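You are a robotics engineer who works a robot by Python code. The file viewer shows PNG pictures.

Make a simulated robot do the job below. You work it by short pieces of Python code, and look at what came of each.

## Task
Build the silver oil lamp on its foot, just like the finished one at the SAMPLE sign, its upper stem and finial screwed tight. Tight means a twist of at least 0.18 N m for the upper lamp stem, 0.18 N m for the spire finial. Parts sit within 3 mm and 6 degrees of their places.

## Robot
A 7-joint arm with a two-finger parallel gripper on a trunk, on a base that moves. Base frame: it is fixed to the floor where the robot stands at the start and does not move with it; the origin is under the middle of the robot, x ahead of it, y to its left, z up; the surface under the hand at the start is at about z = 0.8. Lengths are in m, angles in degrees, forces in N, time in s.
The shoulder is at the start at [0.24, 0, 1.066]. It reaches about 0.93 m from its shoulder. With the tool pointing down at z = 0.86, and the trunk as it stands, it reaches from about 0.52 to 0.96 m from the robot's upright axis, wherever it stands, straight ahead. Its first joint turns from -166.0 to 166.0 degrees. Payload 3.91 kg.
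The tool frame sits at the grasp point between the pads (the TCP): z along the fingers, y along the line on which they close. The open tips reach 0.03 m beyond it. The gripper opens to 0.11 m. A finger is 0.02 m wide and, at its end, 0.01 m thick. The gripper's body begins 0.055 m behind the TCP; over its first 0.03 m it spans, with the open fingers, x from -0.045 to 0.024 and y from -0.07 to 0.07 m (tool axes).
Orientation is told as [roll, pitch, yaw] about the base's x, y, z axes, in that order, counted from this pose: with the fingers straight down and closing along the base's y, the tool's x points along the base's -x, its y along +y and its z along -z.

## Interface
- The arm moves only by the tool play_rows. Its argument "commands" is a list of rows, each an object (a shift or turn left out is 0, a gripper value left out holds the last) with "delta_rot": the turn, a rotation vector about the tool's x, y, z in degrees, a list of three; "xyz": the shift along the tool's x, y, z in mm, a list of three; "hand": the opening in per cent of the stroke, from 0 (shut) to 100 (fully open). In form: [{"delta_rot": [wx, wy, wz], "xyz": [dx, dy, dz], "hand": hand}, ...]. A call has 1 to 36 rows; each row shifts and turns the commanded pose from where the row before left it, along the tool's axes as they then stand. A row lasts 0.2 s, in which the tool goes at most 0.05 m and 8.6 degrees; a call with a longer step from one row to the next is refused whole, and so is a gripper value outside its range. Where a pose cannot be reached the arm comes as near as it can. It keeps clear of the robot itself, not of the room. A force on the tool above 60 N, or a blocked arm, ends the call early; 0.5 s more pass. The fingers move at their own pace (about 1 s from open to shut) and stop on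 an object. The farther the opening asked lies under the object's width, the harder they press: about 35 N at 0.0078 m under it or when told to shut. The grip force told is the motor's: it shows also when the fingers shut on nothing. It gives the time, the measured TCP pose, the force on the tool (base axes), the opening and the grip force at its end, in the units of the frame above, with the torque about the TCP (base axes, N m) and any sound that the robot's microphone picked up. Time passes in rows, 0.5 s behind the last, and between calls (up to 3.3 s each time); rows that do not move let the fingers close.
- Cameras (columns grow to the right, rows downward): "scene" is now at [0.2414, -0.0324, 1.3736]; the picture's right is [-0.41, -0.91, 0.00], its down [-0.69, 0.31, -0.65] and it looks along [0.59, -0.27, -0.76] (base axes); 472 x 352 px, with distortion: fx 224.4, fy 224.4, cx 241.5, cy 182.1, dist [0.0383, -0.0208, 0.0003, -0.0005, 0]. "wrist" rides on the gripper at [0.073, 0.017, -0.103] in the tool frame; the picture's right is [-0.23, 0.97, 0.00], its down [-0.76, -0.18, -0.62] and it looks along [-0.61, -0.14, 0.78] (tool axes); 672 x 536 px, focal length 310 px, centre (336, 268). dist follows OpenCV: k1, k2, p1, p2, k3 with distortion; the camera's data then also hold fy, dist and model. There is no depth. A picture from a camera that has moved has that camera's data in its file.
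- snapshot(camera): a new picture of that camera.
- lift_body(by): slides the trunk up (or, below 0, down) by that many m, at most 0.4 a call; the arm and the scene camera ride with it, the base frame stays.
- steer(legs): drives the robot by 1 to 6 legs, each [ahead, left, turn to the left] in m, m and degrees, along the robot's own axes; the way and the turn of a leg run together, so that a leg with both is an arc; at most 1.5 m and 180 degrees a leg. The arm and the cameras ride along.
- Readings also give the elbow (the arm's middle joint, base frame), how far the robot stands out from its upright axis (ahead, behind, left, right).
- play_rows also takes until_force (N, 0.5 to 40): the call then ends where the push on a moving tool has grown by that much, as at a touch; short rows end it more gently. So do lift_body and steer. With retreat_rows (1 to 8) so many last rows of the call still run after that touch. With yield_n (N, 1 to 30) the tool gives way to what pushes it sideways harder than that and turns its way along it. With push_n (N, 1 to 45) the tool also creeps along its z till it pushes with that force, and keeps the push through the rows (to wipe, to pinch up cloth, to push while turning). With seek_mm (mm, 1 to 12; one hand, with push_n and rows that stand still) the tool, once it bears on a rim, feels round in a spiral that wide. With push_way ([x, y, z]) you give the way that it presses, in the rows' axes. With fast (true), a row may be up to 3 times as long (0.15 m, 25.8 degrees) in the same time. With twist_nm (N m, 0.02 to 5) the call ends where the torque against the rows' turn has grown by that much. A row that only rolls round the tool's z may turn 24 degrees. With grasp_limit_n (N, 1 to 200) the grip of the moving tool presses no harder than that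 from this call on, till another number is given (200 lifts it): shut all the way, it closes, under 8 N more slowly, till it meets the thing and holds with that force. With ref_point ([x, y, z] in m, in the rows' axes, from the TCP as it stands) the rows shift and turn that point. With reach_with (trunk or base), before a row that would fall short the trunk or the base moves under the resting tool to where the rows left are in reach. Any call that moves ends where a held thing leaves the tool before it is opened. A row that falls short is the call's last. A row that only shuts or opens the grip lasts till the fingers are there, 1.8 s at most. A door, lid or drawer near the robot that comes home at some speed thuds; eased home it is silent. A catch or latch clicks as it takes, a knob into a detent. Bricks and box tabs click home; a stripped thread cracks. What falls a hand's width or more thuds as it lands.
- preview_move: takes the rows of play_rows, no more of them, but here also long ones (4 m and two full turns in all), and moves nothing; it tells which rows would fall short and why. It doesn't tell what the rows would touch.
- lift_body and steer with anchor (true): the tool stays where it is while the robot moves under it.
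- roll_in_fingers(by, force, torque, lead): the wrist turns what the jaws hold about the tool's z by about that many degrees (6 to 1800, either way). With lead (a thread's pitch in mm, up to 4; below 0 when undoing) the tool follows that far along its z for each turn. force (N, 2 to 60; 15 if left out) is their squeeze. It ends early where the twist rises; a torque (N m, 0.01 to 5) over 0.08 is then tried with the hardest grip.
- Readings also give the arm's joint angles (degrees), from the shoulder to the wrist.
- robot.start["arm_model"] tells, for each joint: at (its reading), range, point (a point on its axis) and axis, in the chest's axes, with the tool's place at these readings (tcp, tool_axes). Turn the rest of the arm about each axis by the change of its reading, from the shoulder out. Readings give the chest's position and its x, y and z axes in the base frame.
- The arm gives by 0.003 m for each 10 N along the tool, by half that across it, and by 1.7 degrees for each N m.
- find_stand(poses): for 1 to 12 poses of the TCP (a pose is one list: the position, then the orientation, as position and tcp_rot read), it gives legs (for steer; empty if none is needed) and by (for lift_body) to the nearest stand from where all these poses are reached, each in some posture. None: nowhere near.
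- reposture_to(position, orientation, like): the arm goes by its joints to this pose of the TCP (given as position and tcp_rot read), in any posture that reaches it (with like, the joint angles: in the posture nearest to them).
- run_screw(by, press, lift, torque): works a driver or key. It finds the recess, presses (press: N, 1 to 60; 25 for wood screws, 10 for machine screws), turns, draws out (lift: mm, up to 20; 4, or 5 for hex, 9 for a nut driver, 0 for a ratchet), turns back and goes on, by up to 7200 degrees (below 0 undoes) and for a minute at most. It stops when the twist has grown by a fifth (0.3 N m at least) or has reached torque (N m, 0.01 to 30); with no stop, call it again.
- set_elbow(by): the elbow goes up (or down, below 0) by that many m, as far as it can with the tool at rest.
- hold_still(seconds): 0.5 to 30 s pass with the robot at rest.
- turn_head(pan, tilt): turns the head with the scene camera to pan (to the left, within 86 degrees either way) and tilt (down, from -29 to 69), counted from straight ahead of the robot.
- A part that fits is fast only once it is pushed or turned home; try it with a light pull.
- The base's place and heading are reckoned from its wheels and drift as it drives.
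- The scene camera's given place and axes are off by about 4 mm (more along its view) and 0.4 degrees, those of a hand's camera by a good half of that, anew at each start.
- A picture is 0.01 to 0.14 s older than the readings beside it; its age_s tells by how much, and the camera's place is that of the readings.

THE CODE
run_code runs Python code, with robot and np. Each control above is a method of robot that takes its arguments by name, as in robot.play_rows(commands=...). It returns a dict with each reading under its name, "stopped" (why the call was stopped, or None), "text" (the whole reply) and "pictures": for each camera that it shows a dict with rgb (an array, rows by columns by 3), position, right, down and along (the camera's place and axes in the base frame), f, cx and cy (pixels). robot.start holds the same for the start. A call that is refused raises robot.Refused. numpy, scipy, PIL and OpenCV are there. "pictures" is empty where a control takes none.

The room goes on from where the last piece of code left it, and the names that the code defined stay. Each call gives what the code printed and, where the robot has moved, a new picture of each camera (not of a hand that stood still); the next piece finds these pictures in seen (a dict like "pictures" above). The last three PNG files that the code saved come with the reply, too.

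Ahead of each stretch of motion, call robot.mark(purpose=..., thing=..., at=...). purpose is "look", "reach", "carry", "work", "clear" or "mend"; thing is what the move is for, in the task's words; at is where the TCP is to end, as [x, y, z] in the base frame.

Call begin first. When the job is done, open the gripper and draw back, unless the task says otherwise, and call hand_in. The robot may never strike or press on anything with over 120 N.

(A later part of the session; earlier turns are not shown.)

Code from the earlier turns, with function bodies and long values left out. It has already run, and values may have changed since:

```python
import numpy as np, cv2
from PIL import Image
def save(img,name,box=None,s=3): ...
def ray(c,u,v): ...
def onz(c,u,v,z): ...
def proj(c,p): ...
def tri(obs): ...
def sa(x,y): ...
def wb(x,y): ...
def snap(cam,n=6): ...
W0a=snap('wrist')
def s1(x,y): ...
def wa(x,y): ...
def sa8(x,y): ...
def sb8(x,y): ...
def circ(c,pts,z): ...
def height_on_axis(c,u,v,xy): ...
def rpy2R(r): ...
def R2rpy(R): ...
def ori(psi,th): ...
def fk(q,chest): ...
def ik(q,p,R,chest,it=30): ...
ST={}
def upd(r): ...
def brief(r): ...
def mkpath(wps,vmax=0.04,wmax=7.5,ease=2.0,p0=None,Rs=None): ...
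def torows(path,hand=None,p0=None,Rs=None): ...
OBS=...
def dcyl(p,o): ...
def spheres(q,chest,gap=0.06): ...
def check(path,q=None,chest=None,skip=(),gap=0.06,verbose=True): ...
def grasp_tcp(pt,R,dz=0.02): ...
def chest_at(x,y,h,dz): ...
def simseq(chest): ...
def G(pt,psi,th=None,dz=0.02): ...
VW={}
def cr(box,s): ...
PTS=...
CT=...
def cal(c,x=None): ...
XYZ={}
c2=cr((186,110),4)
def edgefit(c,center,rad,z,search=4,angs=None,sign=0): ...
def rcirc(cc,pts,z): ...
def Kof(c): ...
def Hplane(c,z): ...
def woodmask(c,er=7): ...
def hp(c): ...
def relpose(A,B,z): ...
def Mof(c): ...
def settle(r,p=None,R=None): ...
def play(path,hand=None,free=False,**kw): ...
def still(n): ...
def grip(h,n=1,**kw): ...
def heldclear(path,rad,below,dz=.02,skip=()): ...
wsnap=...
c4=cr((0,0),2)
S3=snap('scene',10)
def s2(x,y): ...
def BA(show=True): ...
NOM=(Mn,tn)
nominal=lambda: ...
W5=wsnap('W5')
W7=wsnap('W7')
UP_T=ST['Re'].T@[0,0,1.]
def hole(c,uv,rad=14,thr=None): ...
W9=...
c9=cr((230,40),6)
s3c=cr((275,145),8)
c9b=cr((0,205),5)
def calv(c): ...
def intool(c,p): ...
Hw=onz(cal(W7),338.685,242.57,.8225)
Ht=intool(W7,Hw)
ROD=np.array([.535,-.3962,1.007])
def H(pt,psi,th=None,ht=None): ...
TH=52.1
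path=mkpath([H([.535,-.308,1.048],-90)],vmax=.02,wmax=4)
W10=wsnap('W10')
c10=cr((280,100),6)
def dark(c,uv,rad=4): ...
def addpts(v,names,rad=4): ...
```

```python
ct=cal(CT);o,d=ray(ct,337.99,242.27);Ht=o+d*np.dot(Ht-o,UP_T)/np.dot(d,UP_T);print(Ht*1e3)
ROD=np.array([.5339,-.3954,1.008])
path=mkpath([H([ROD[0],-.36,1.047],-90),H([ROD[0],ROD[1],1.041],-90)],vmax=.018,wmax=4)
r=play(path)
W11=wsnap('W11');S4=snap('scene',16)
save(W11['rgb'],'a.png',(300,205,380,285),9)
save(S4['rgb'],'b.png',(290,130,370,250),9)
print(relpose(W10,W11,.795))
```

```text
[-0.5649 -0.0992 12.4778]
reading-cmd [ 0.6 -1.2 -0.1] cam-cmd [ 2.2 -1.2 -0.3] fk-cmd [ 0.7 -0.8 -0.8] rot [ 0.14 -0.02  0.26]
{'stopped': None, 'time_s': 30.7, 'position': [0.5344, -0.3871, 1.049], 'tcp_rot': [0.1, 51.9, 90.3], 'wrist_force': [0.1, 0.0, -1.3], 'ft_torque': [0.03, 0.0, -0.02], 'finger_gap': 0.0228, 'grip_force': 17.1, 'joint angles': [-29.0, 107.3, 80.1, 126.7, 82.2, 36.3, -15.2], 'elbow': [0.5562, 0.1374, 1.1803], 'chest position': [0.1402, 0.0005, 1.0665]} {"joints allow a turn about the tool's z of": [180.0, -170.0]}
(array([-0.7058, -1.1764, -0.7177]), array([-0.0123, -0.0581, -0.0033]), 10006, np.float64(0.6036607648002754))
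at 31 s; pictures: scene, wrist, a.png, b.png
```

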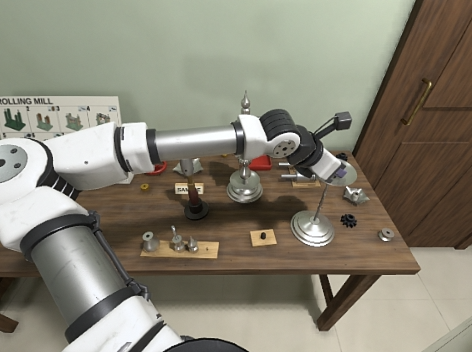

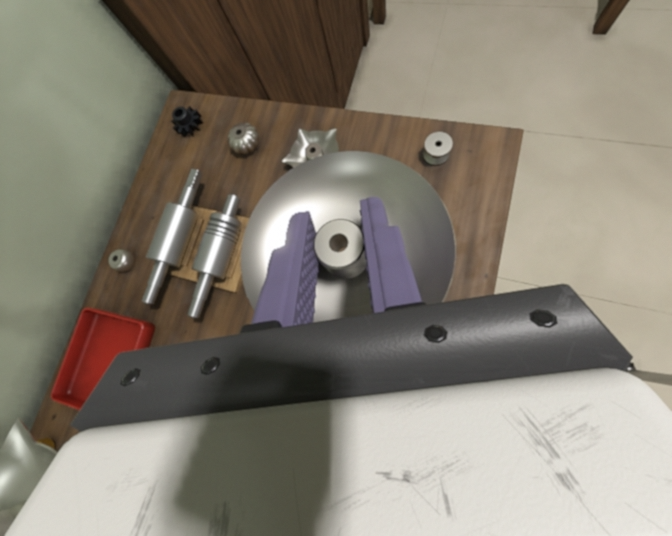

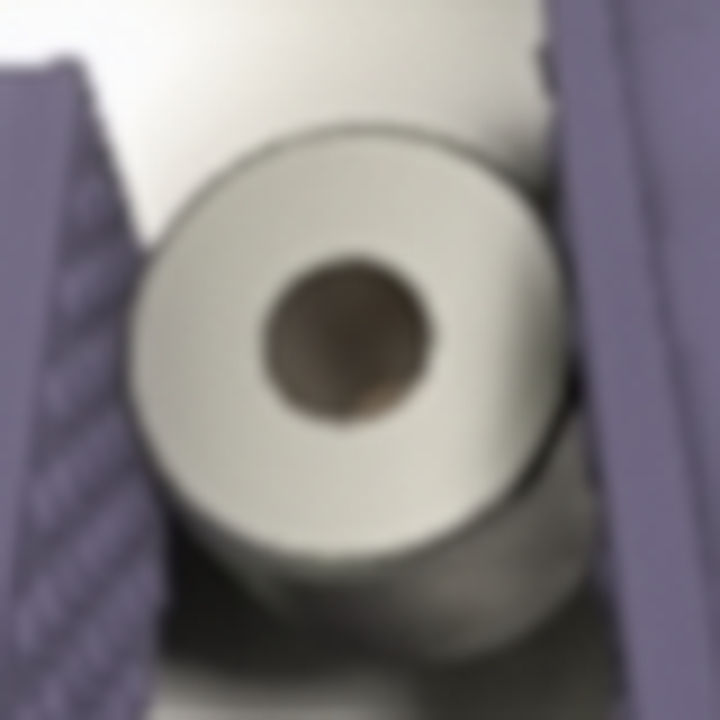

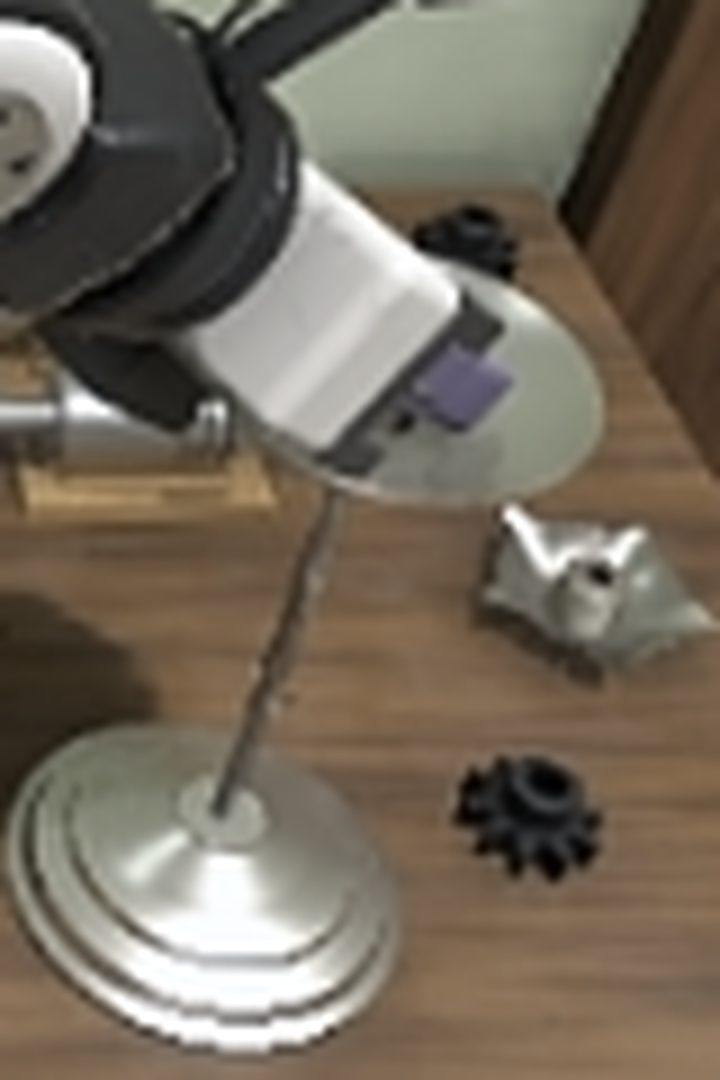

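```python
addpts('W11',['rib','sbowl','spool','bead'],3.5)
PTS['corner']['W10']=(503.3,76.6);PTS['corner']['W11']=(522.6,128.2)
BA(['rod','rib','sbowl','spool','bead','corner'])
def fromtool(c,pt): return c['position']+c.get('dpos',0)+c['tR']@(pt-NOM[1])
print('hole top',fromtool(W11,Ht),'bottom',fromtool(W11,Ht-UP_T*.0265),'rod',XYZ['rod'])
hw=fromtool(W11,Ht)
for z in (1.028,1.030,1.032):
    print(z,edgefit(S4,hw,.0537,z,search=2,angs=np.arange(130,310,6))[0])
```

```text
rib [238.3 131.2] [0.1 0.3]
sbowl [312.2 149.5] [0.3 0. ]
spool [437.5 143. ] [0.6 0.3]
bead [115.3 255.8] [-0.6  2.1]
w [-1.1934 -1.0829 -3.479 ] [ 0.0286  0.0443 -0.1629] sd [0.3048 0.5859 1.1588] [0.0884 0.0807 0.1251]
s [-0.435  -1.56    1.3873] [ 0.2208 -0.3306 -0.3067] fing [0.0091 0.0301 0.0008]
{'S0': [0.1, 0.1, -0.1], 'S1': [0.2, -0.3, 0.2], 'S2': [-0.0, 0.1, -0.1], 'S3': [0.0, 0.1, -0.0], 'W0': [-0.2, 0.1, 0.5], 'W1': [-0.2, -0.1, 0.5], 'W10': [0.4, 0.2, -0.1], 'W11': [0.1, -0.1, -0.3], 'W2': [0.2, 0.1, 0.2], 'W4': [0.0, -0.4, -0.5], 'W5': [-0.3, -0.2, -0.5], 'W6': [-0.1, -0.0, -0.5], 'W8': [0.5, 0.6, 0.3], 'W9': [-1.1, -0.2, 0.4]}
rod [ 0.5341 -0.394   1.0098] [0.7 1.9 2.4] {'S0': [0.1, -0.0], 'S3': [0.1, -0.1], 'W9': [-0.1, 0.0], 'W10': [0.1, 0.0]}
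rib [ 0.6783 -0.655   0.8259] [2.1 4.2 4.2] {'S0': [-0.0, 0.1], 'S3': [-0.1, -0.0], 'W9': [0.1, -0.2], 'W10': [-0.1, 0.2], 'W11': [-0.0, -0.1]}
sbowl [ 0.5791 -0.6037  0.821 ] [1.1 3.1 3.5] {'S0': [-0.0, 0.2], 'S3': [-0.2, 0.1], 'W9': [0.1, -0.1], 'W10': [-0.1, -0.0], 'W11': [-0.1, 0.0]}
spool [ 0.4236 -0.5722  0.8218] [0.9 2.1 2.7] {'S0': [-0.1, -0.1], 'S3': [-0.0, -0.0], 'W9': [0.2, 0.1], 'W10': [-0.0, -0.0], 'W11': [-0.0, -0.2]}
bead [ 0.8729 -0.5079  0.8208] [3.6 2.6 3.8] {'S0': [-0.2, -0.4], 'S3': [-0.1, -0.1], 'W9': [0.1, -0.2], 'W10': [-0.1, 0.3], 'W11': [0.1, -0.1]}
corner [ 0.3141 -0.5823  0.7965] [1.4 2.2 2.8] {'S3': [0.0, 0.1], 'W9': [0.3, -0.2], 'W10': [-0.3, -0.1], 'W11': [-0.1, 0.3]}
hole top [ 0.5346 -0.3959  1.0406] bottom [ 0.5346 -0.3959  1.0141] rod [ 0.5341 -0.394   1.0098]
1.028 [ 0.5385 -0.3985  0.0545]
1.03 [ 0.5372 -0.3959  0.0547]
1.032 [ 0.535  -0.3947  0.0536]
at 31 s; pictures: none, as the robot has not moved
```

```python
def guarded(path,F,hand=None,**kw):
    """vertical guarded move: after a touch keep the commanded line, take the height from the readings"""
    p0=ST['p'].copy()
    r=robot.play_rows(commands=torows(path,hand),until_force=F,**kw)
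    if not r['stopped']: return settle(r,*path[-1])
    settle(r)
    if "row's line" in r['stopped']:
        P_=np.array([p0]+[p for p,R in path]);o=np.argsort(P_[:,2]);z=ST['pe'][2]
        ST['p']=np.array([np.interp(z,P_[o,2],P_[o,0]),np.interp(z,P_[o,2],P_[o,1]),z]);ST['R']=path[int(np.abs(P_[1:,2]-z).argmin())][1]
    return r
ROD=np.array([.5335,-.3943,1.009])
path=[H([ROD[0],ROD[1],z],-90) for z in np.arange(1.0395,1.0235,-.0015)]
r=guarded(path,3)
print('hole top',ST['p']+ST['R']@Ht)
W12=wsnap('W12');save(W12['rgb'],'a.png',(300,205,380,285),9);print(hole(W12,c2(610,530)))
```

```text
reading-cmd [ 0.5 -1.4 -0.6] cam-cmd [ 0.4 -0.1 -1. ] fk-cmd [ 0.8 -0.1 -1.8] rot [0.25 0.08 0.26]
{'stopped': None, 'time_s': 33.2, 'position': [0.5339, -0.3862, 1.032], 'tcp_rot': [0.1, 51.9, 90.3], 'wrist_force': [1.1, 0.9, -1.2], 'ft_torque': [0.04, -0.04, -0.02], 'finger_gap': 0.0228, 'grip_force': 16.8, 'joint angles': [-29.1, 106.8, 82.5, 127.8, 85.2, 34.7, -16.7], 'elbow': [0.5577, 0.1378, 1.1742], 'chest position': [0.1402, 0.0005, 1.0665]} {"joints allow a turn about the tool's z of": [180.0, -160.0]}
hole top [ 0.5335 -0.3943  1.0245]
(array([338.0129, 242.2027]), np.float64(18.460600898779134))
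at 33 s; pictures: scene, wrist, a.png
```

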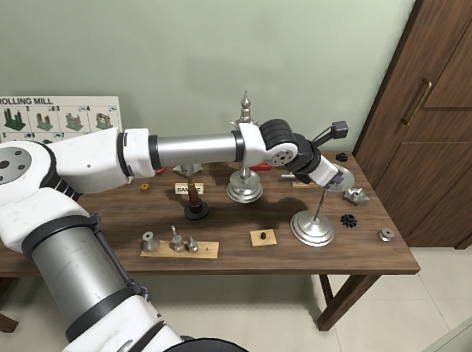

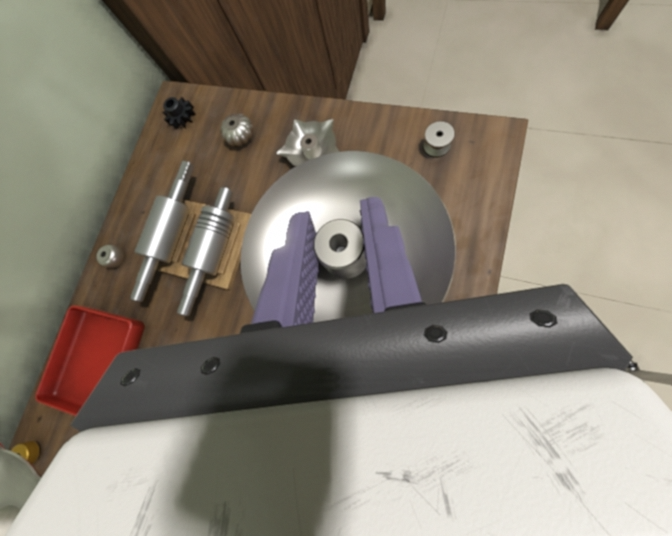

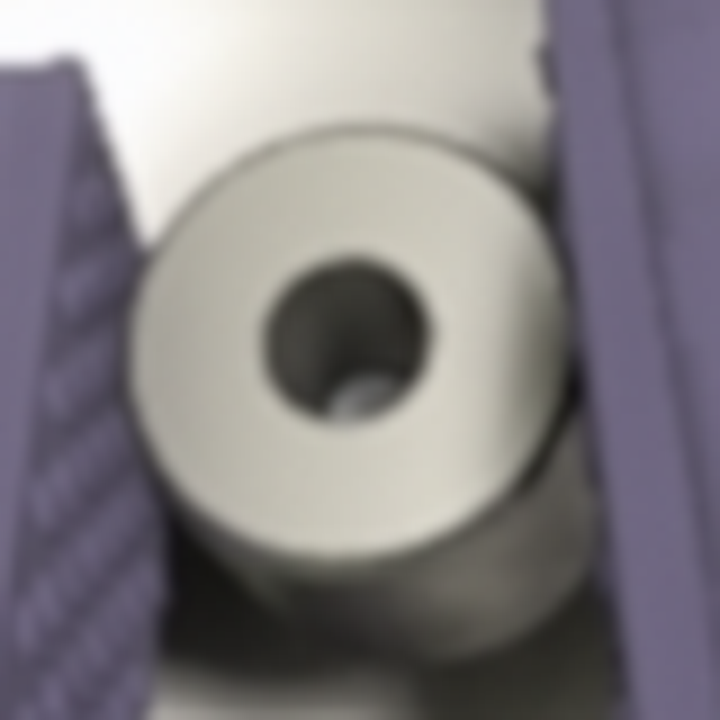

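```python
ROD[:2]=[.5337,-.3941]
path=[H([ROD[0],ROD[1],z],-90) for z in np.arange(1.020,.9299,-.005)]
q=check(path,gap=.023);check([H([ROD[0],ROD[1],z],-90) for z in np.arange(.93,.85,-.01)],q,gap=.023)
r=guarded(path,4)
print('hole top',ST['p']+ST['R']@Ht)
W13=wsnap('W13');print(hole(W13,c2(610,530)));S5=snap('scene',8);save(S5['rgb'],'a.png',(250,110,400,260),6)
```

```text
rows 19 ikerr 0.0001 q [-27. 101.  95. 130. 105.  29. -24.] elbow [0.5718 0.131  1.1289] [((-0.002, 'finger', 18), 'rod'), ((0.083, 'body', 8), 'sample_bb'), ((0.094, 'finger', 18), 'foot'), ((0.103, 'body', 0), 'sample_sb')]
rows 9 ikerr 0.0001 q [-26.  91. 104. 128. 120.  29. -27.] elbow [0.5788 0.1276 1.0618] [((-0.002, 'finger', 8), 'rod'), ((0.014, 'finger', 8), 'foot'), ((0.05, 'elbow', 8), 'stem'), ((0.083, 'body', 0), 'sample_bb')]
pose from readings [ 0.534  -0.3855  0.9537] [ 0.5342 -0.3858  0.9533]
{'stopped': "stopped in row 18: the force on the tool changed by as much as was asked; the commanded pose now lies on the row's line, as far along as the tool got", 'time_s': 37.2, 'position': [0.534, -0.3855, 0.9537], 'tcp_rot': [0.1, 51.9, 90.3], 'wrist_force': [0.7, 0.8, -1.3], 'ft_torque': [0.0, -0.05, -0.01], 'finger_gap': 0.0228, 'grip_force': 17.7, 'joint angles': [-27.4, 101.8, 93.1, 129.9, 101.4, 30.1, -23.6], 'elbow': [0.5674, 0.1297, 1.1382], 'chest position': [0.1402, 0.0005, 1.0665]} {"joints allow a turn about the tool's z of": [210.0, -160.0], 'stopped in row 18': "the force on the tool changed by as much as was asked; the commanded pose now lies on the row's line, as far along as the tool got"}
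hole top [ 0.5337 -0.3941  0.9454]
(array([337.7327, 241.1899]), np.float64(15.126359497447623))
at 37 s; pictures: scene, wrist, a.png
```

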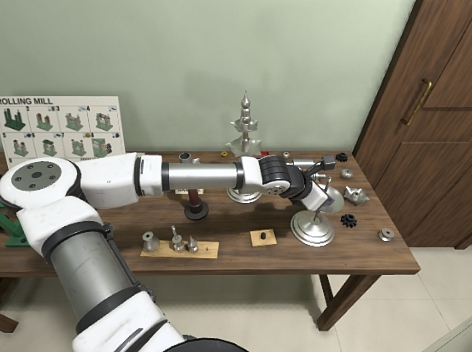

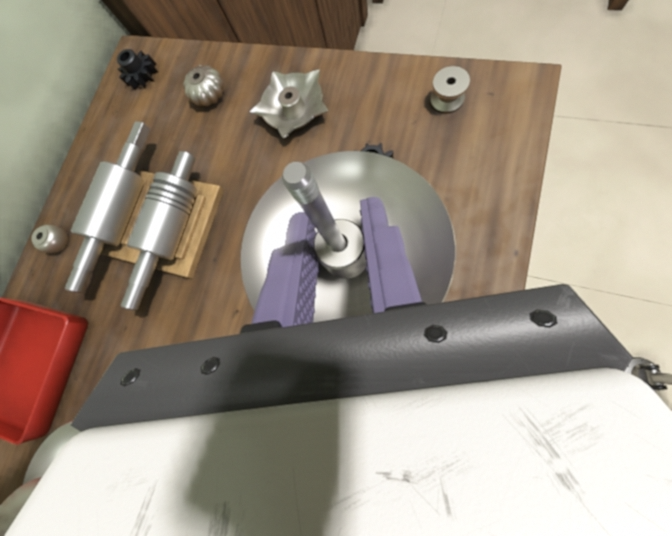

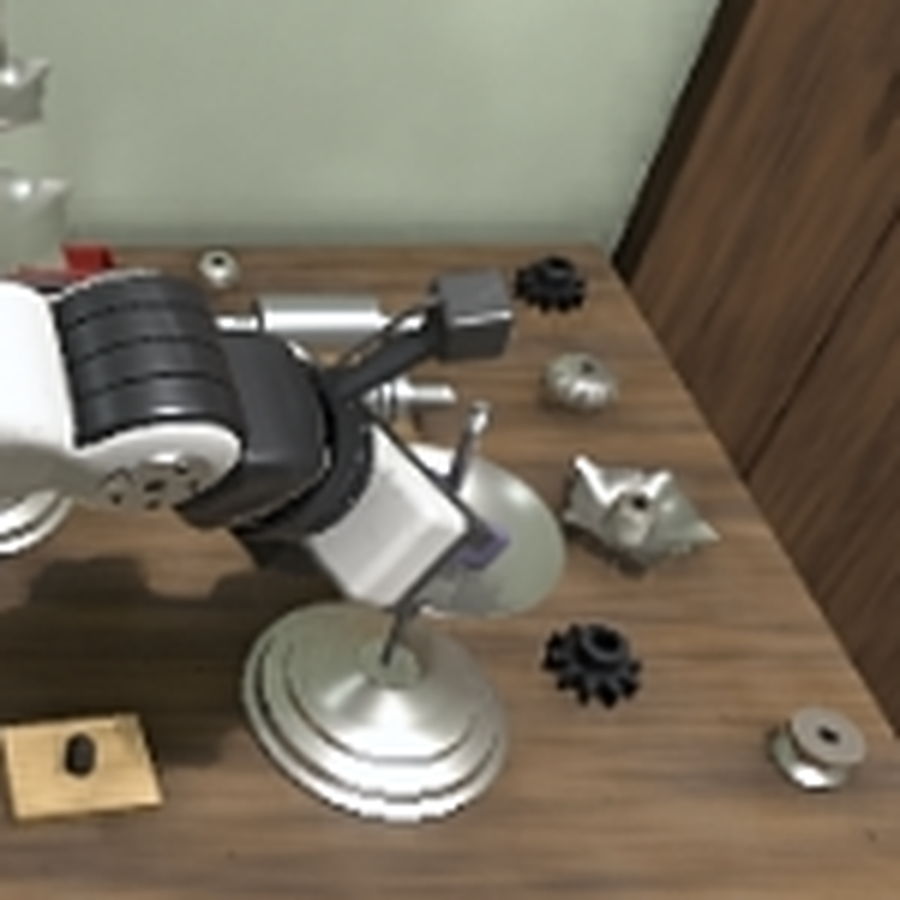

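```python
ROD[:2]=[.5340,-.3938]
zs=list(np.arange(.941,.870,-.005))+list(np.arange(.869,.852,-.0015))
path=[H([ROD[0],ROD[1],z],-90) for z in zs]
r=guarded(path,5)
print('hole top',ST['p']+ST['R']@Ht)
W14=wsnap('W14');S5=snap('scene',8);save(S5['rgb'],'a.png',(250,130,400,280),6)
```

```text
pose from readings [ 0.5336 -0.386   0.8713] [ 0.5348 -0.3867  0.8702]
{'stopped': "stopped in row 24: the force on the tool changed by as much as was asked; the commanded pose now lies on the row's line, as far along as the tool got", 'time_s': 42.6, 'position': [0.5336, -0.386, 0.8713], 'tcp_rot': [0.1, 52.0, 90.3], 'wrist_force': [0.3, -0.1, 0.4], 'ft_torque': [-0.01, -0.02, -0.01], 'finger_gap': 0.0228, 'grip_force': 17.3, 'joint angles': [-26.0, 91.5, 103.0, 128.5, 118.4, 29.4, -27.1], 'elbow': [0.5798, 0.1281, 1.0701], 'chest position': [0.1405, -0.0005, 1.0687]} {"joints allow a turn about the tool's z of": [260.0, -190.0], 'stopped in row 24': "the force on the tool changed by as much as was asked; the commanded pose now lies on the row's line, as far along as the tool got"}
hole top [ 0.534  -0.3938  0.8626]
at 43 s; pictures: scene, wrist, a.png
```

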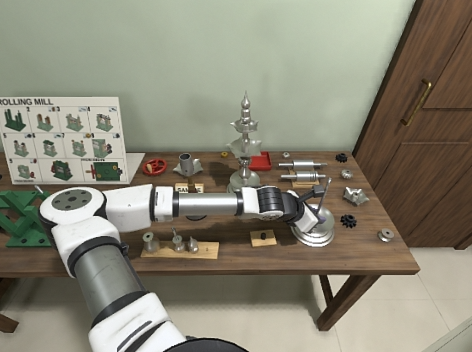

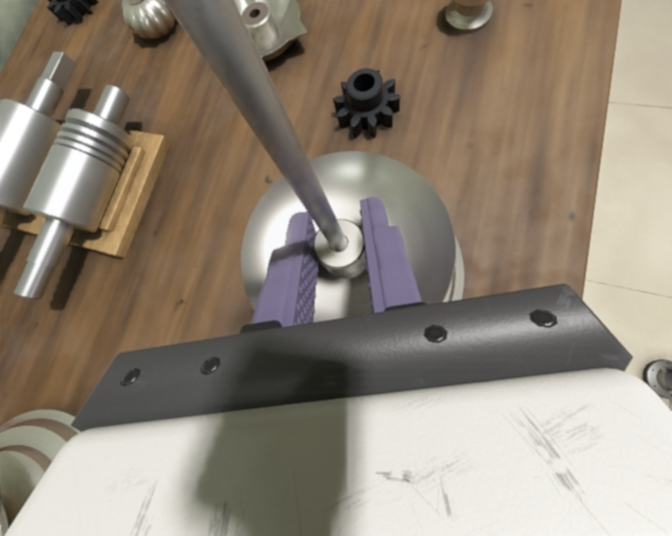

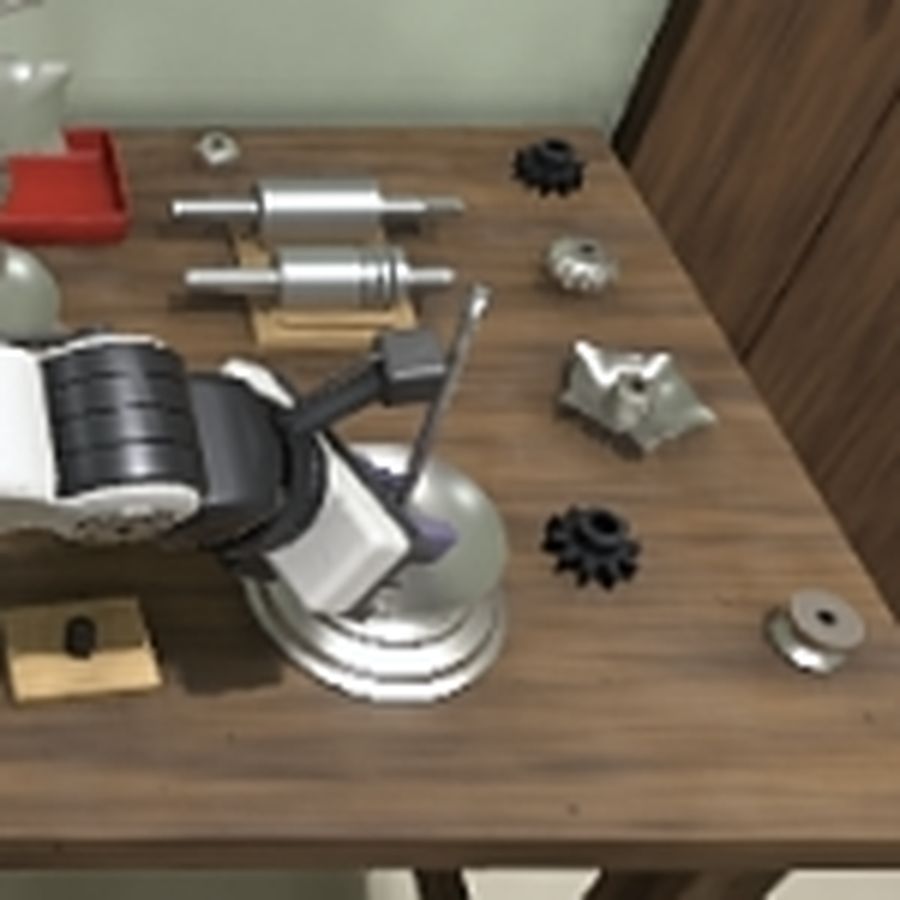

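```python
def profile(c,pts,xy,zs):
    return np.array([min(np.linalg.norm(onz(c,*p,z)[:2]-xy) for p in pts) for z in zs])
def rectify(c,xy,z0,z1,w=.07,s=4000):
    """vertical plane through the axis, facing the camera"""
    d=np.array(xy)-c['position'][:2];d/=np.linalg.norm(d);e=np.array([d[1],-d[0]])
    a,z=np.meshgrid(np.arange(-w,w,1/s),np.arange(z1,z0,-1/s))
    X=np.stack([xy[0]+a*e[0],xy[1]+a*e[1],z],-1).reshape(-1,3);uv=proj(c,X).reshape(*a.shape,2).astype(np.float32)
    im=cv2.remap(c['rgb'],uv[...,0],uv[...,1],cv2.INTER_CUBIC).copy()
    for zz in np.arange(np.ceil(z0*100)/100,z1,.01):
        y=int((z1-zz)*s);cv2.line(im,(0,y),(14,y),(255,255,0),1);cv2.putText(im,'%d'%round(zz*1000),(16,y+4),0,.4,(255,255,0),1)
        for aa in np.arange(-.04,.041,.01): cv2.circle(im,(int((aa+w)*s),y),1,(0,255,255),-1)
    return im
V=XYZ['vase'][:2];print(XYZ['vase'],XYZ['boardA'],XYZ['stemtip'],XYZ['fintip'])
Image.fromarray(np.hstack([rectify(calv(c),V,.77,.91,.04,5000) for c in (W0a,W5,S3)])).save('a.png')
SM=np.array([.768,-.272])
Image.fromarray(np.hstack([rectify(calv(c),SM,.80,1.18,.07,3000) for c in (W0a,W9,S3)])).save('b.png')
```

```text
[0.6516 0.0596 0.8695] [ 0.5955 -0.1138  0.8099] [ 0.6191 -0.0091  0.9134] [ 0.6008 -0.0429  0.876 ]
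at 43 s; pictures: a.png, b.png
```

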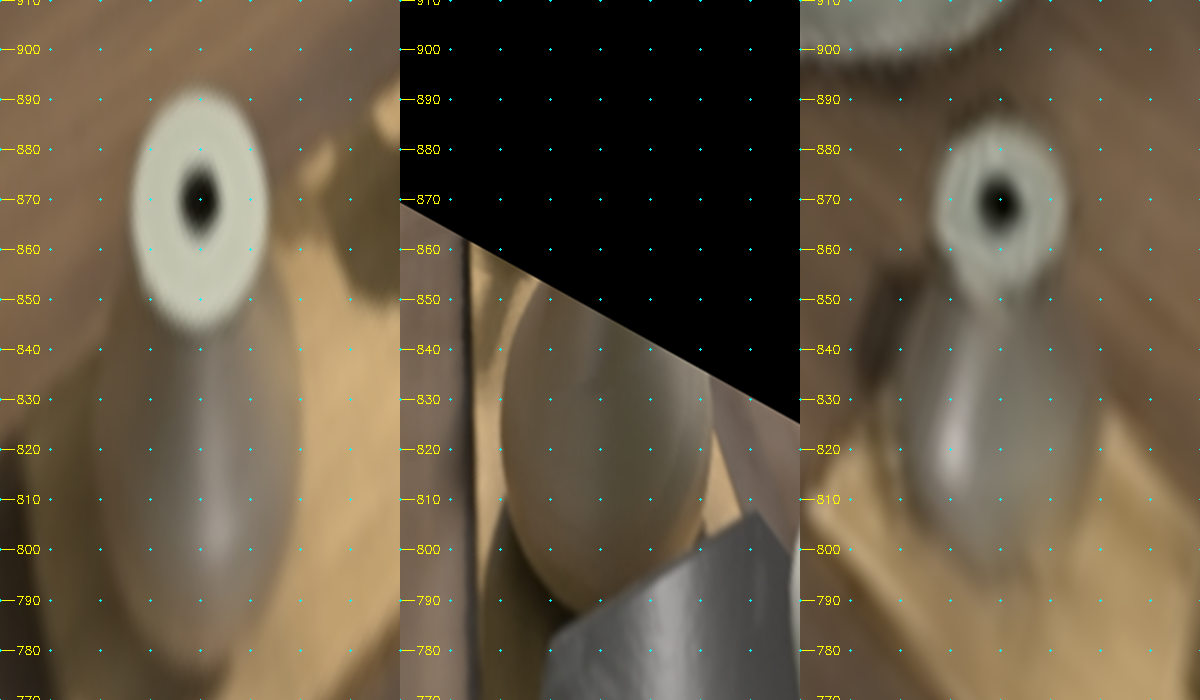

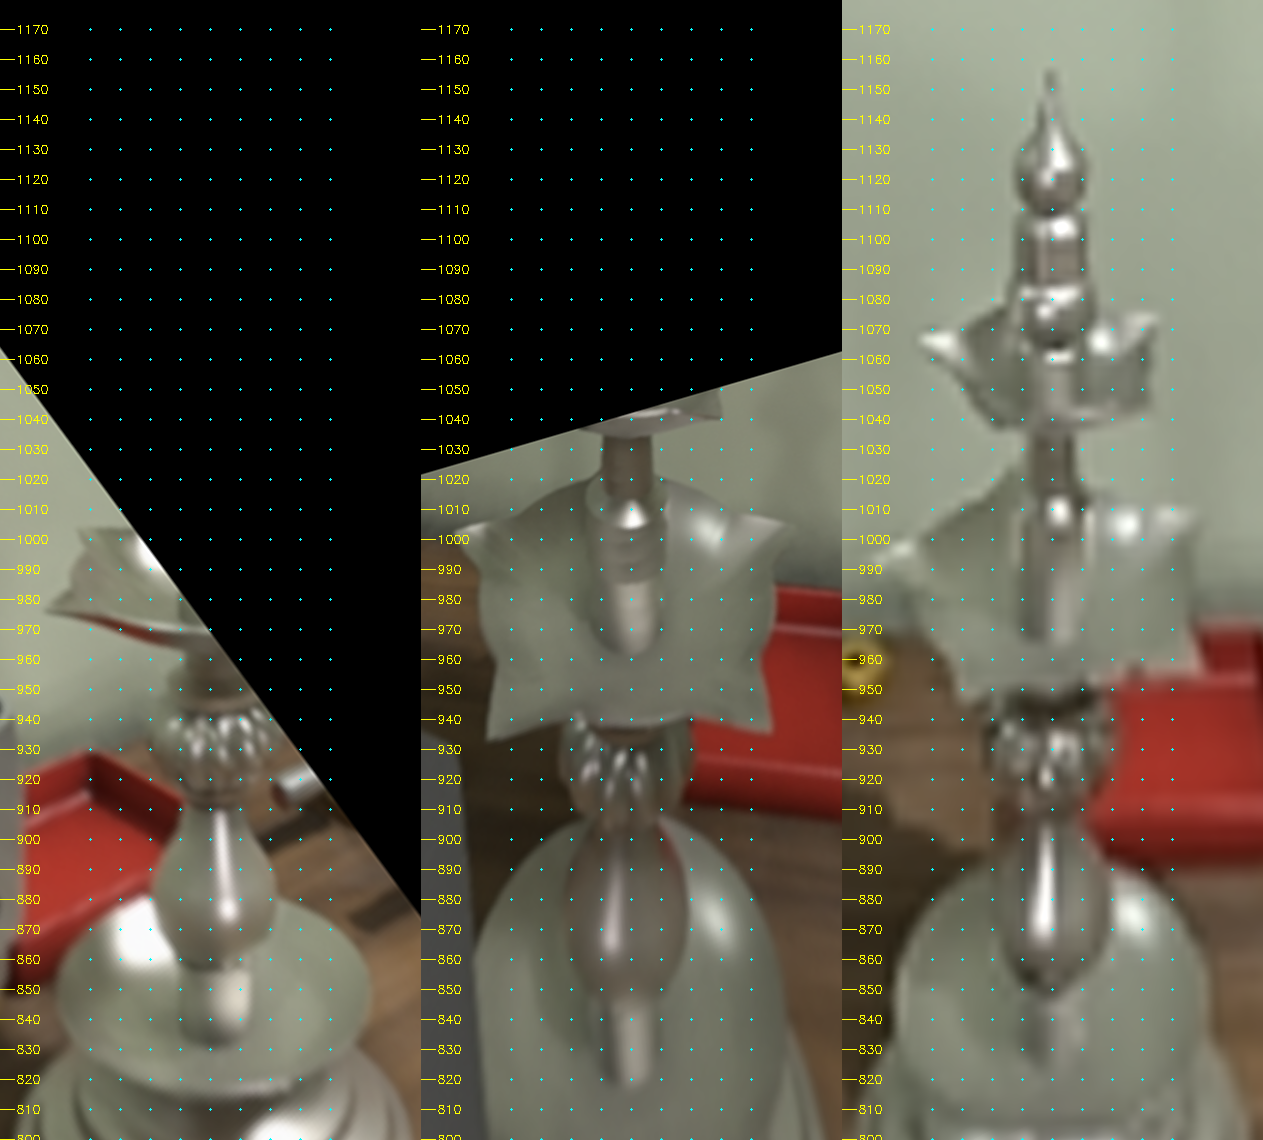

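```python
OBS['rod']=(.534,-.394,.004,1.012);OBS['foot']=(.534,-.394,.066,.82);OBS['dish']=(.534,-.394,.054,.853)
for k in('sample','sample_sb','sample_bb'): OBS[k]=(.768,-.272)+OBS[k][2:]
PV=np.array([-.001,0,.017])
wps=[H([.534,-.385,.872],-90),H([.545,-.32,.92],-90),H([.59,-.17,.975],-84,54,PV),H([.62,0.0,.975],-68,57,PV),H([.648,.062,.925],-56,58,PV),H([.6516,.0596,.885],-55,58,PV)]
path=mkpath(wps,vmax=.036,wmax=6,ease=3)
q=check(path,gap=.05,skip=('dish','rod','foot','vase'))
p2=mkpath([H([.6516,.0596,.826],-55,58,PV)],p0=path[-1][0],Rs=path[-1][1]);q=check(p2,q,gap=.058)
print(robot.preview_move(commands=torows(path+p2))['text'])
for psi in (-90,-105,-115):
    p3=mkpath([H([.6516,.0596,.90],-55,58,PV),H([.62,-.05,1.03],-75,58,PV),H([.56,-.27,1.06],psi+5,58,PV),H([.534,-.394,1.04],psi,58,PV),H([.534,-.394,.878],psi,58,PV)],p0=p2[-1][0],Rs=p2[-1][1]);check(p3,q,gap=.042,skip=('dish','rod','foot','vase'))
```

```text
rows 19 ikerr 0.0001 q [-100.   81.   97.  128.   66.   41.   43.] elbow [0.2112 0.3551 1.0094] [((0.023, 'finger', 18), 'stem'), ((0.054, 'body', 9), 'torch'), ((0.061, 'finger', 18), 'finial'), ((0.073, 'body', 4), 'sample_bb')]
rows 4 ikerr 0.0000 q [-101.   77.  104.  126.   70.   39.   48.] elbow [0.2099 0.3483 0.9777] [((0.002, 'finger', 1), 'vase'), ((0.02, 'finger', 0), 'stem'), ((0.058, 'finger', 3), 'finial'), ((0.135, 'finger', 3), 'torch')]
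every row is in reach
rows 21 ikerr 0.0000 q [-27. 101. 108. 130. 136.  16. -49.] elbow [0.5732 0.1288 1.1272] [((0.025, 'finger', 2), 'stem'), ((0.064, 'finger', 0), 'finial'), ((0.068, 'finger', 6), 'torch'), ((0.088, 'body', 20), 'sample_bb')]
rows 21 ikerr 0.0000 q [-28.  95. 104. 122.  66.  20.  32.] elbow [0.5745 0.1366 1.0904] [((0.025, 'finger', 2), 'stem'), ((0.063, 'body', 9), 'torch'), ((0.064, 'finger', 0), 'finial'), ((0.067, 'wrist', 20), 'sample_bb')]
rows 21 ikerr 0.0000 q [-27.  85.  98. 116.  59.  36.  47.] elbow [0.5748 0.1337 1.0353] [((0.025, 'finger', 2), 'stem'), ((0.034, 'wrist', 20), 'sample_bb'), ((0.054, 'wrist', 20), 'sample_sb'), ((0.055, 'body', 9), 'torch')]
at 43 s; pictures: scene, wrist
```

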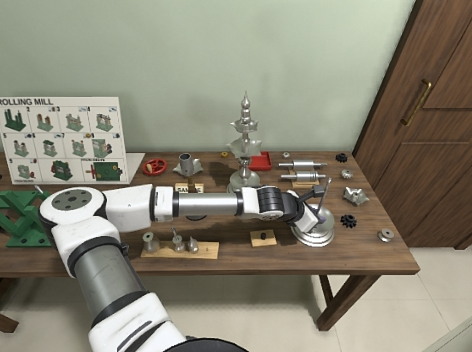

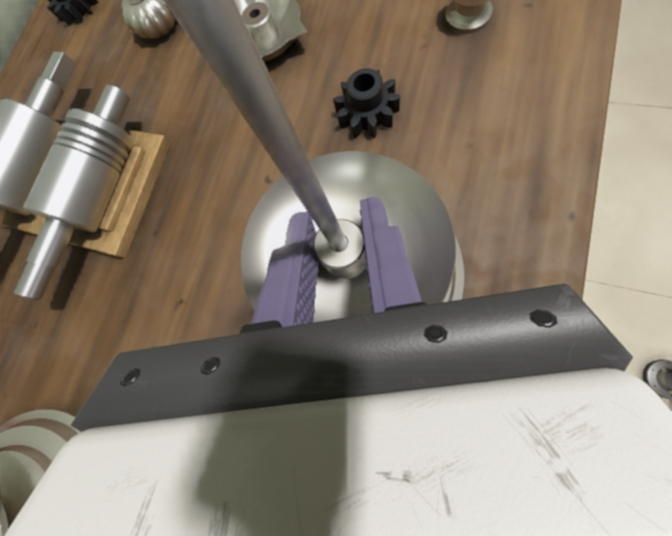

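```python
L=lambda p:[float(x) for x in p]
robot.mark(purpose="clear",thing="drip dish of the lamp",at=L(wps[1][0]))
r=grip(26)
TV=56
wps=[H([.534,-.385,.872],-90),H([.545,-.32,.92],-90),H([.59,-.17,.975],-84,54,PV),H([.62,0.0,.975],-68,55,PV),H([.648,.062,.925],-56,TV,PV),H([.6516,.0596,.885],-55,TV,PV)]
path=mkpath(wps,vmax=.036,wmax=6,ease=3)
robot.mark(purpose="reach",thing="vase-shaped lower stem of the lamp",at=L(H([.6516,.0596,.826],-55,TV,PV)[0]))
r=play(path,hand={3:53})
W15=wsnap('W15');save(W15['rgb'],'a.png',(236,140,536,380),4)
S6=snap('scene',10);VW['S6']=S6;save(S6['rgb'],'b.png',(275,145,425,280),6)
```

```text
reading-cmd [-0.3 -1.7  0.7] cam-cmd [ 0.8 -2.4 -0.4] fk-cmd [ 0.9 -1.7 -0.4] rot [0.05 0.02 0.18]
{'stopped': None, 'time_s': 43.7, 'position': [0.5336, -0.386, 0.8714], 'tcp_rot': [0.1, 52.0, 90.3], 'wrist_force': [-0.5, -0.1, -0.7], 'ft_torque': [0.0, 0.01, 0.0], 'finger_gap': 0.0281, 'grip_force': 0.1, 'joint angles': [-26.1, 91.4, 103.0, 128.5, 118.5, 29.4, -27.1], 'elbow': [0.5798, 0.1281, 1.0701], 'chest position': [0.1405, -0.0005, 1.0687]} {'mean force': [0.17, 0.03, -0.13], "joints allow a turn about the tool's z of": [260.0, -190.0]}
reading-cmd [-0.3 -0.9 -0.2] cam-cmd [ 1.6 -0.8 -0.3] fk-cmd [ 0.6 -0.4 -1.3] rot [ 0.09  0.07 -0.09]
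{'stopped': None, 'time_s': 47.9, 'position': [0.6435, 0.0698, 0.8951], 'tcp_rot': [0.0, 55.9, 124.9], 'wrist_force': [0.1, -0.2, 0.5], 'ft_torque': [-0.02, -0.03, -0.01], 'finger_gap': 0.0581, 'grip_force': 0.1, 'joint angles': [-99.5, 80.9, 95.8, 128.6, 68.9, 42.7, 39.5], 'elbow': [0.2189, 0.3559, 1.0092], 'chest position': [0.1406, 0.0004, 1.0686]} {"joints allow a turn about the tool's z of": [140.0, -180.0]}
at 48 s; pictures: scene, wrist, a.png, b.png
```

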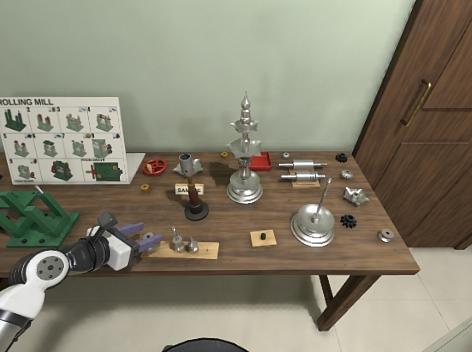

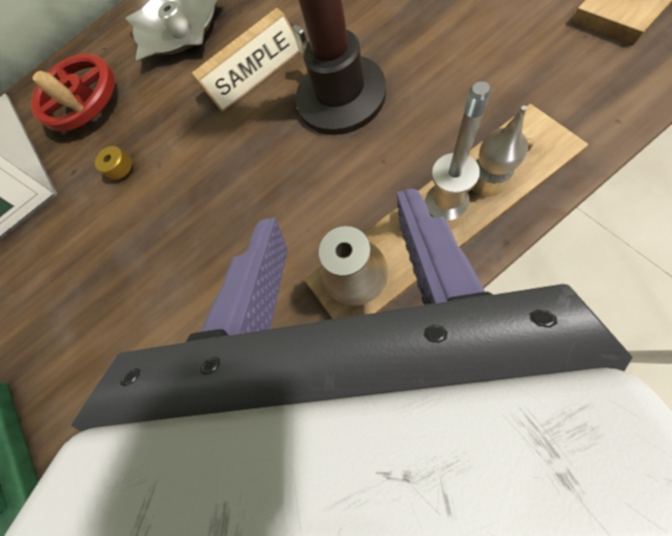

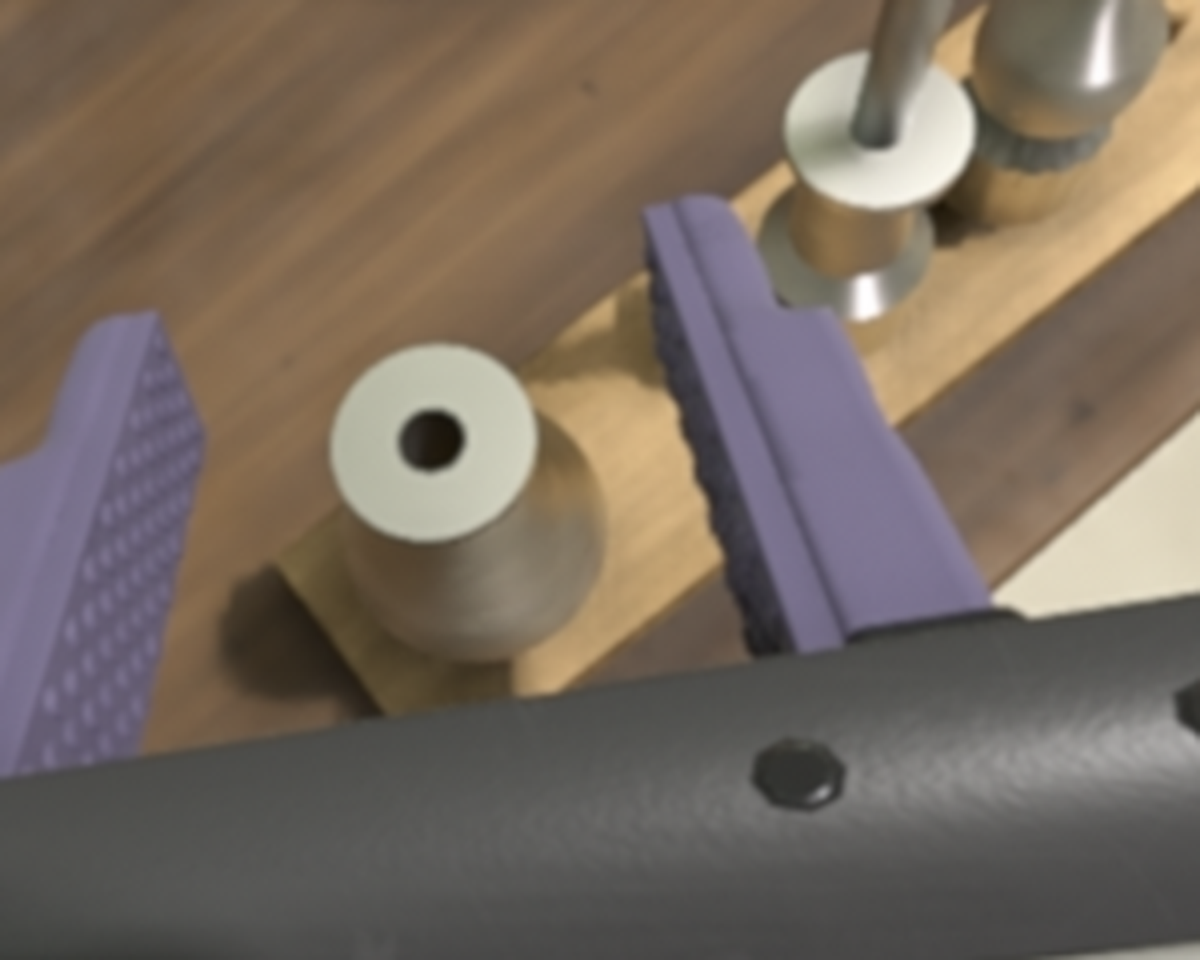

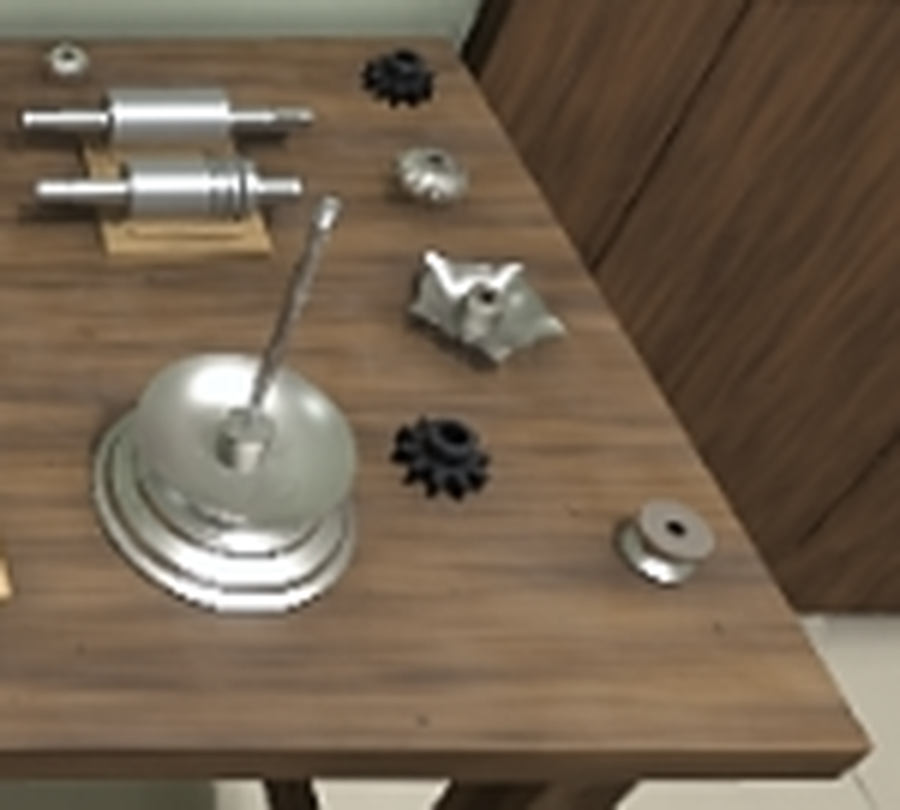

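```python
c15=cr((236,140),4)
PTS['vase']['W15']=c15(432.5,440);PTS['stemtip']['W15']=(480.5,87.3);PTS['fintip']['W15']=(523.5,106.5);PTS['boardB']['W15']=(587.5,143.3);PTS['boardA']['W15']=(532,103.5)
addpts('W15',['yellow'],3)
PTS['bbowl']={'W4':cr((335,15),9)(446,392),'W15':dark(W15,(167,7),3)}
BA(['vase','stemtip','fintip','boardA','boardB','bbowl','rod'])
zt=XYZ['vase'][2];V=onz(cal(W15),*c15(432.5,440),zt);print(V)
for z in (.82,.825,.83): print(z,rcirc(cal(W15),[c15(*p) for p in [(560,425),(595,470),(607,525),(590,595),(545,642),(480,660),(410,640),(365,595)]],z))
```

```text
yellow [107.9 157.8] [-0.  -0.9]
w [-1.1629 -0.9564 -3.5664] [ 0.0419  0.0374 -0.1875] sd [0.2665 0.5119 1.0964] [0.0774 0.0692 0.1215]
s [-0.807  -1.8856  1.0788] [ 0.2007 -0.3137 -0.3123] fing [0.0091 0.03   0.0008]
{'S0': [0.1, 0.1, -0.1], 'S1': [0.2, -0.3, 0.3], 'S2': [-0.1, 0.1, -0.1], 'S3': [0.0, 0.1, -0.0], 'W0': [-0.2, 0.1, 0.6], 'W1': [-0.2, -0.1, 0.6], 'W10': [0.3, 0.2, -0.1], 'W11': [0.1, -0.1, -0.3], 'W15': [0.2, 0.2, -0.4], 'W2': [0.2, 0.1, 0.3], 'W4': [-0.1, -0.3, -0.4], 'W5': [-0.3, -0.3, -0.5], 'W6': [-0.1, -0.1, -0.4], 'W8': [0.5, 0.5, 0.3], 'W9': [-1.2, -0.2, 0.4]}
vase [0.6516 0.06   0.8698] [0.8 0.6 1.9] {'S0': [-0.1, 0.1], 'S1': [0.2, -0.2], 'W0': [0.3, -0.1], 'S2': [-0.1, 0.1], 'W15': [0.1, -0.2]}
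stemtip [ 0.619  -0.0088  0.9144] [0.7 1.1 1.6] {'S0': [-0.0, -1.0], 'W0': [-0.1, 0.0], 'W15': [0.0, 0.1]}
fintip [ 0.6007 -0.0426  0.8765] [0.7 0.9 1.5] {'S0': [-0.0, 0.1], 'W0': [0.1, -0.0], 'W4': [0.1, -0.0], 'W15': [-0.0, -0.0]}
boardA [ 0.5948 -0.1138  0.8096] [0.8 1.1 1.7] {'S0': [-0.0, 0.4], 'S1': [0.1, -0.2], 'W0': [-0.2, -1.3], 'W4': [0.1, 0.3], 'W15': [-1.0, -0.3]}
boardB [ 0.5507 -0.092   0.8096] [0.8 1.1 1.7] {'S0': [-0.5, -0.2], 'S1': [-0.1, 0.3], 'W0': [0.0, 0.2], 'W4': [0.0, -0.6], 'W15': [0.3, 0.3]}
rod [ 0.534  -0.3937  1.0101] [0.7 1.9 2.3] {'S0': [0.1, 0.0], 'S3': [0.1, -0.1], 'W9': [-0.1, 0.0], 'W10': [0.1, 0.0]}
bbowl [ 0.9624 -0.1164  0.8213] [2.2 1.5 1.9] {'W4': [-0.2, 0.1], 'W15': [0.1, -0.1]}
[0.6515 0.0598 0.8698]
0.82 [0.653  0.0581 0.0218]
0.825 [0.6518 0.0591 0.0212]
0.83 [0.6506 0.0601 0.0207]
at 48 s; pictures: none, as the robot has not moved
```

```python
PV=np.array([-.001,0,.016]);VX=np.array([.6513,.0599])
path=mkpath([H([*VX,.86],-55,TV,PV),H([*VX,.8275],-55,TV,PV)],vmax=.015,ease=2)
r=play(path)
W16=wsnap('W16');save(W16['rgb'],'a.png',(186,110,486,350),4)
if np.linalg.norm(r['wrist_force'])<2:
    r=grip(0,n=3,grasp_limit_n=22)
    W17=wsnap('W17');save(W17['rgb'],'b.png',(186,110,486,350),4)
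```

```text
reading-cmd [-0.3 -1.4  0.6] cam-cmd [-1.3 -1.8 -0.7] fk-cmd [-0.7 -1.2 -0.9] rot [ 0.2   0.01 -0.03]
{'stopped': None, 'time_s': 49.6, 'position': [0.6437, 0.0689, 0.8379], 'tcp_rot': [0.0, 55.9, 125.0], 'wrist_force': [0.0, -0.5, -0.6], 'ft_torque': [0.0, 0.0, 0.0], 'finger_gap': 0.0581, 'grip_force': 0.1, 'joint angles': [-99.9, 76.9, 103.3, 126.4, 73.3, 40.1, 43.9], 'elbow': [0.2122, 0.3494, 0.9808], 'chest position': [0.1406, 0.0004, 1.0686]} {"joints allow a turn about the tool's z of": [130.0, -270.0]}
reading-cmd [-0.3 -1.3  0.7] cam-cmd [-1.3 -1.7 -0.6] fk-cmd [-0.4 -1.  -0.2] rot [ 0.2   0.   -0.03]
{'stopped': None, 'time_s': 51.1, 'position': [0.6437, 0.069, 0.838], 'tcp_rot': [0.0, 55.9, 125.0], 'wrist_force': [-0.3, -0.2, 0.5], 'ft_torque': [-0.01, -0.02, -0.04], 'finger_gap': 0.0406, 'grip_force': 19.9, 'joint angles': [-99.9, 76.9, 103.2, 126.4, 73.3, 40.1, 43.9], 'elbow': [0.2122, 0.3494, 0.9808], 'chest position': [0.1406, 0.0004, 1.0686]} {'mean force': [0.29, 0.02, 0.17], "joints allow a turn about the tool's z of": [130.0, -270.0]}
at 51 s; pictures: scene, wrist, a.png, b.png
```

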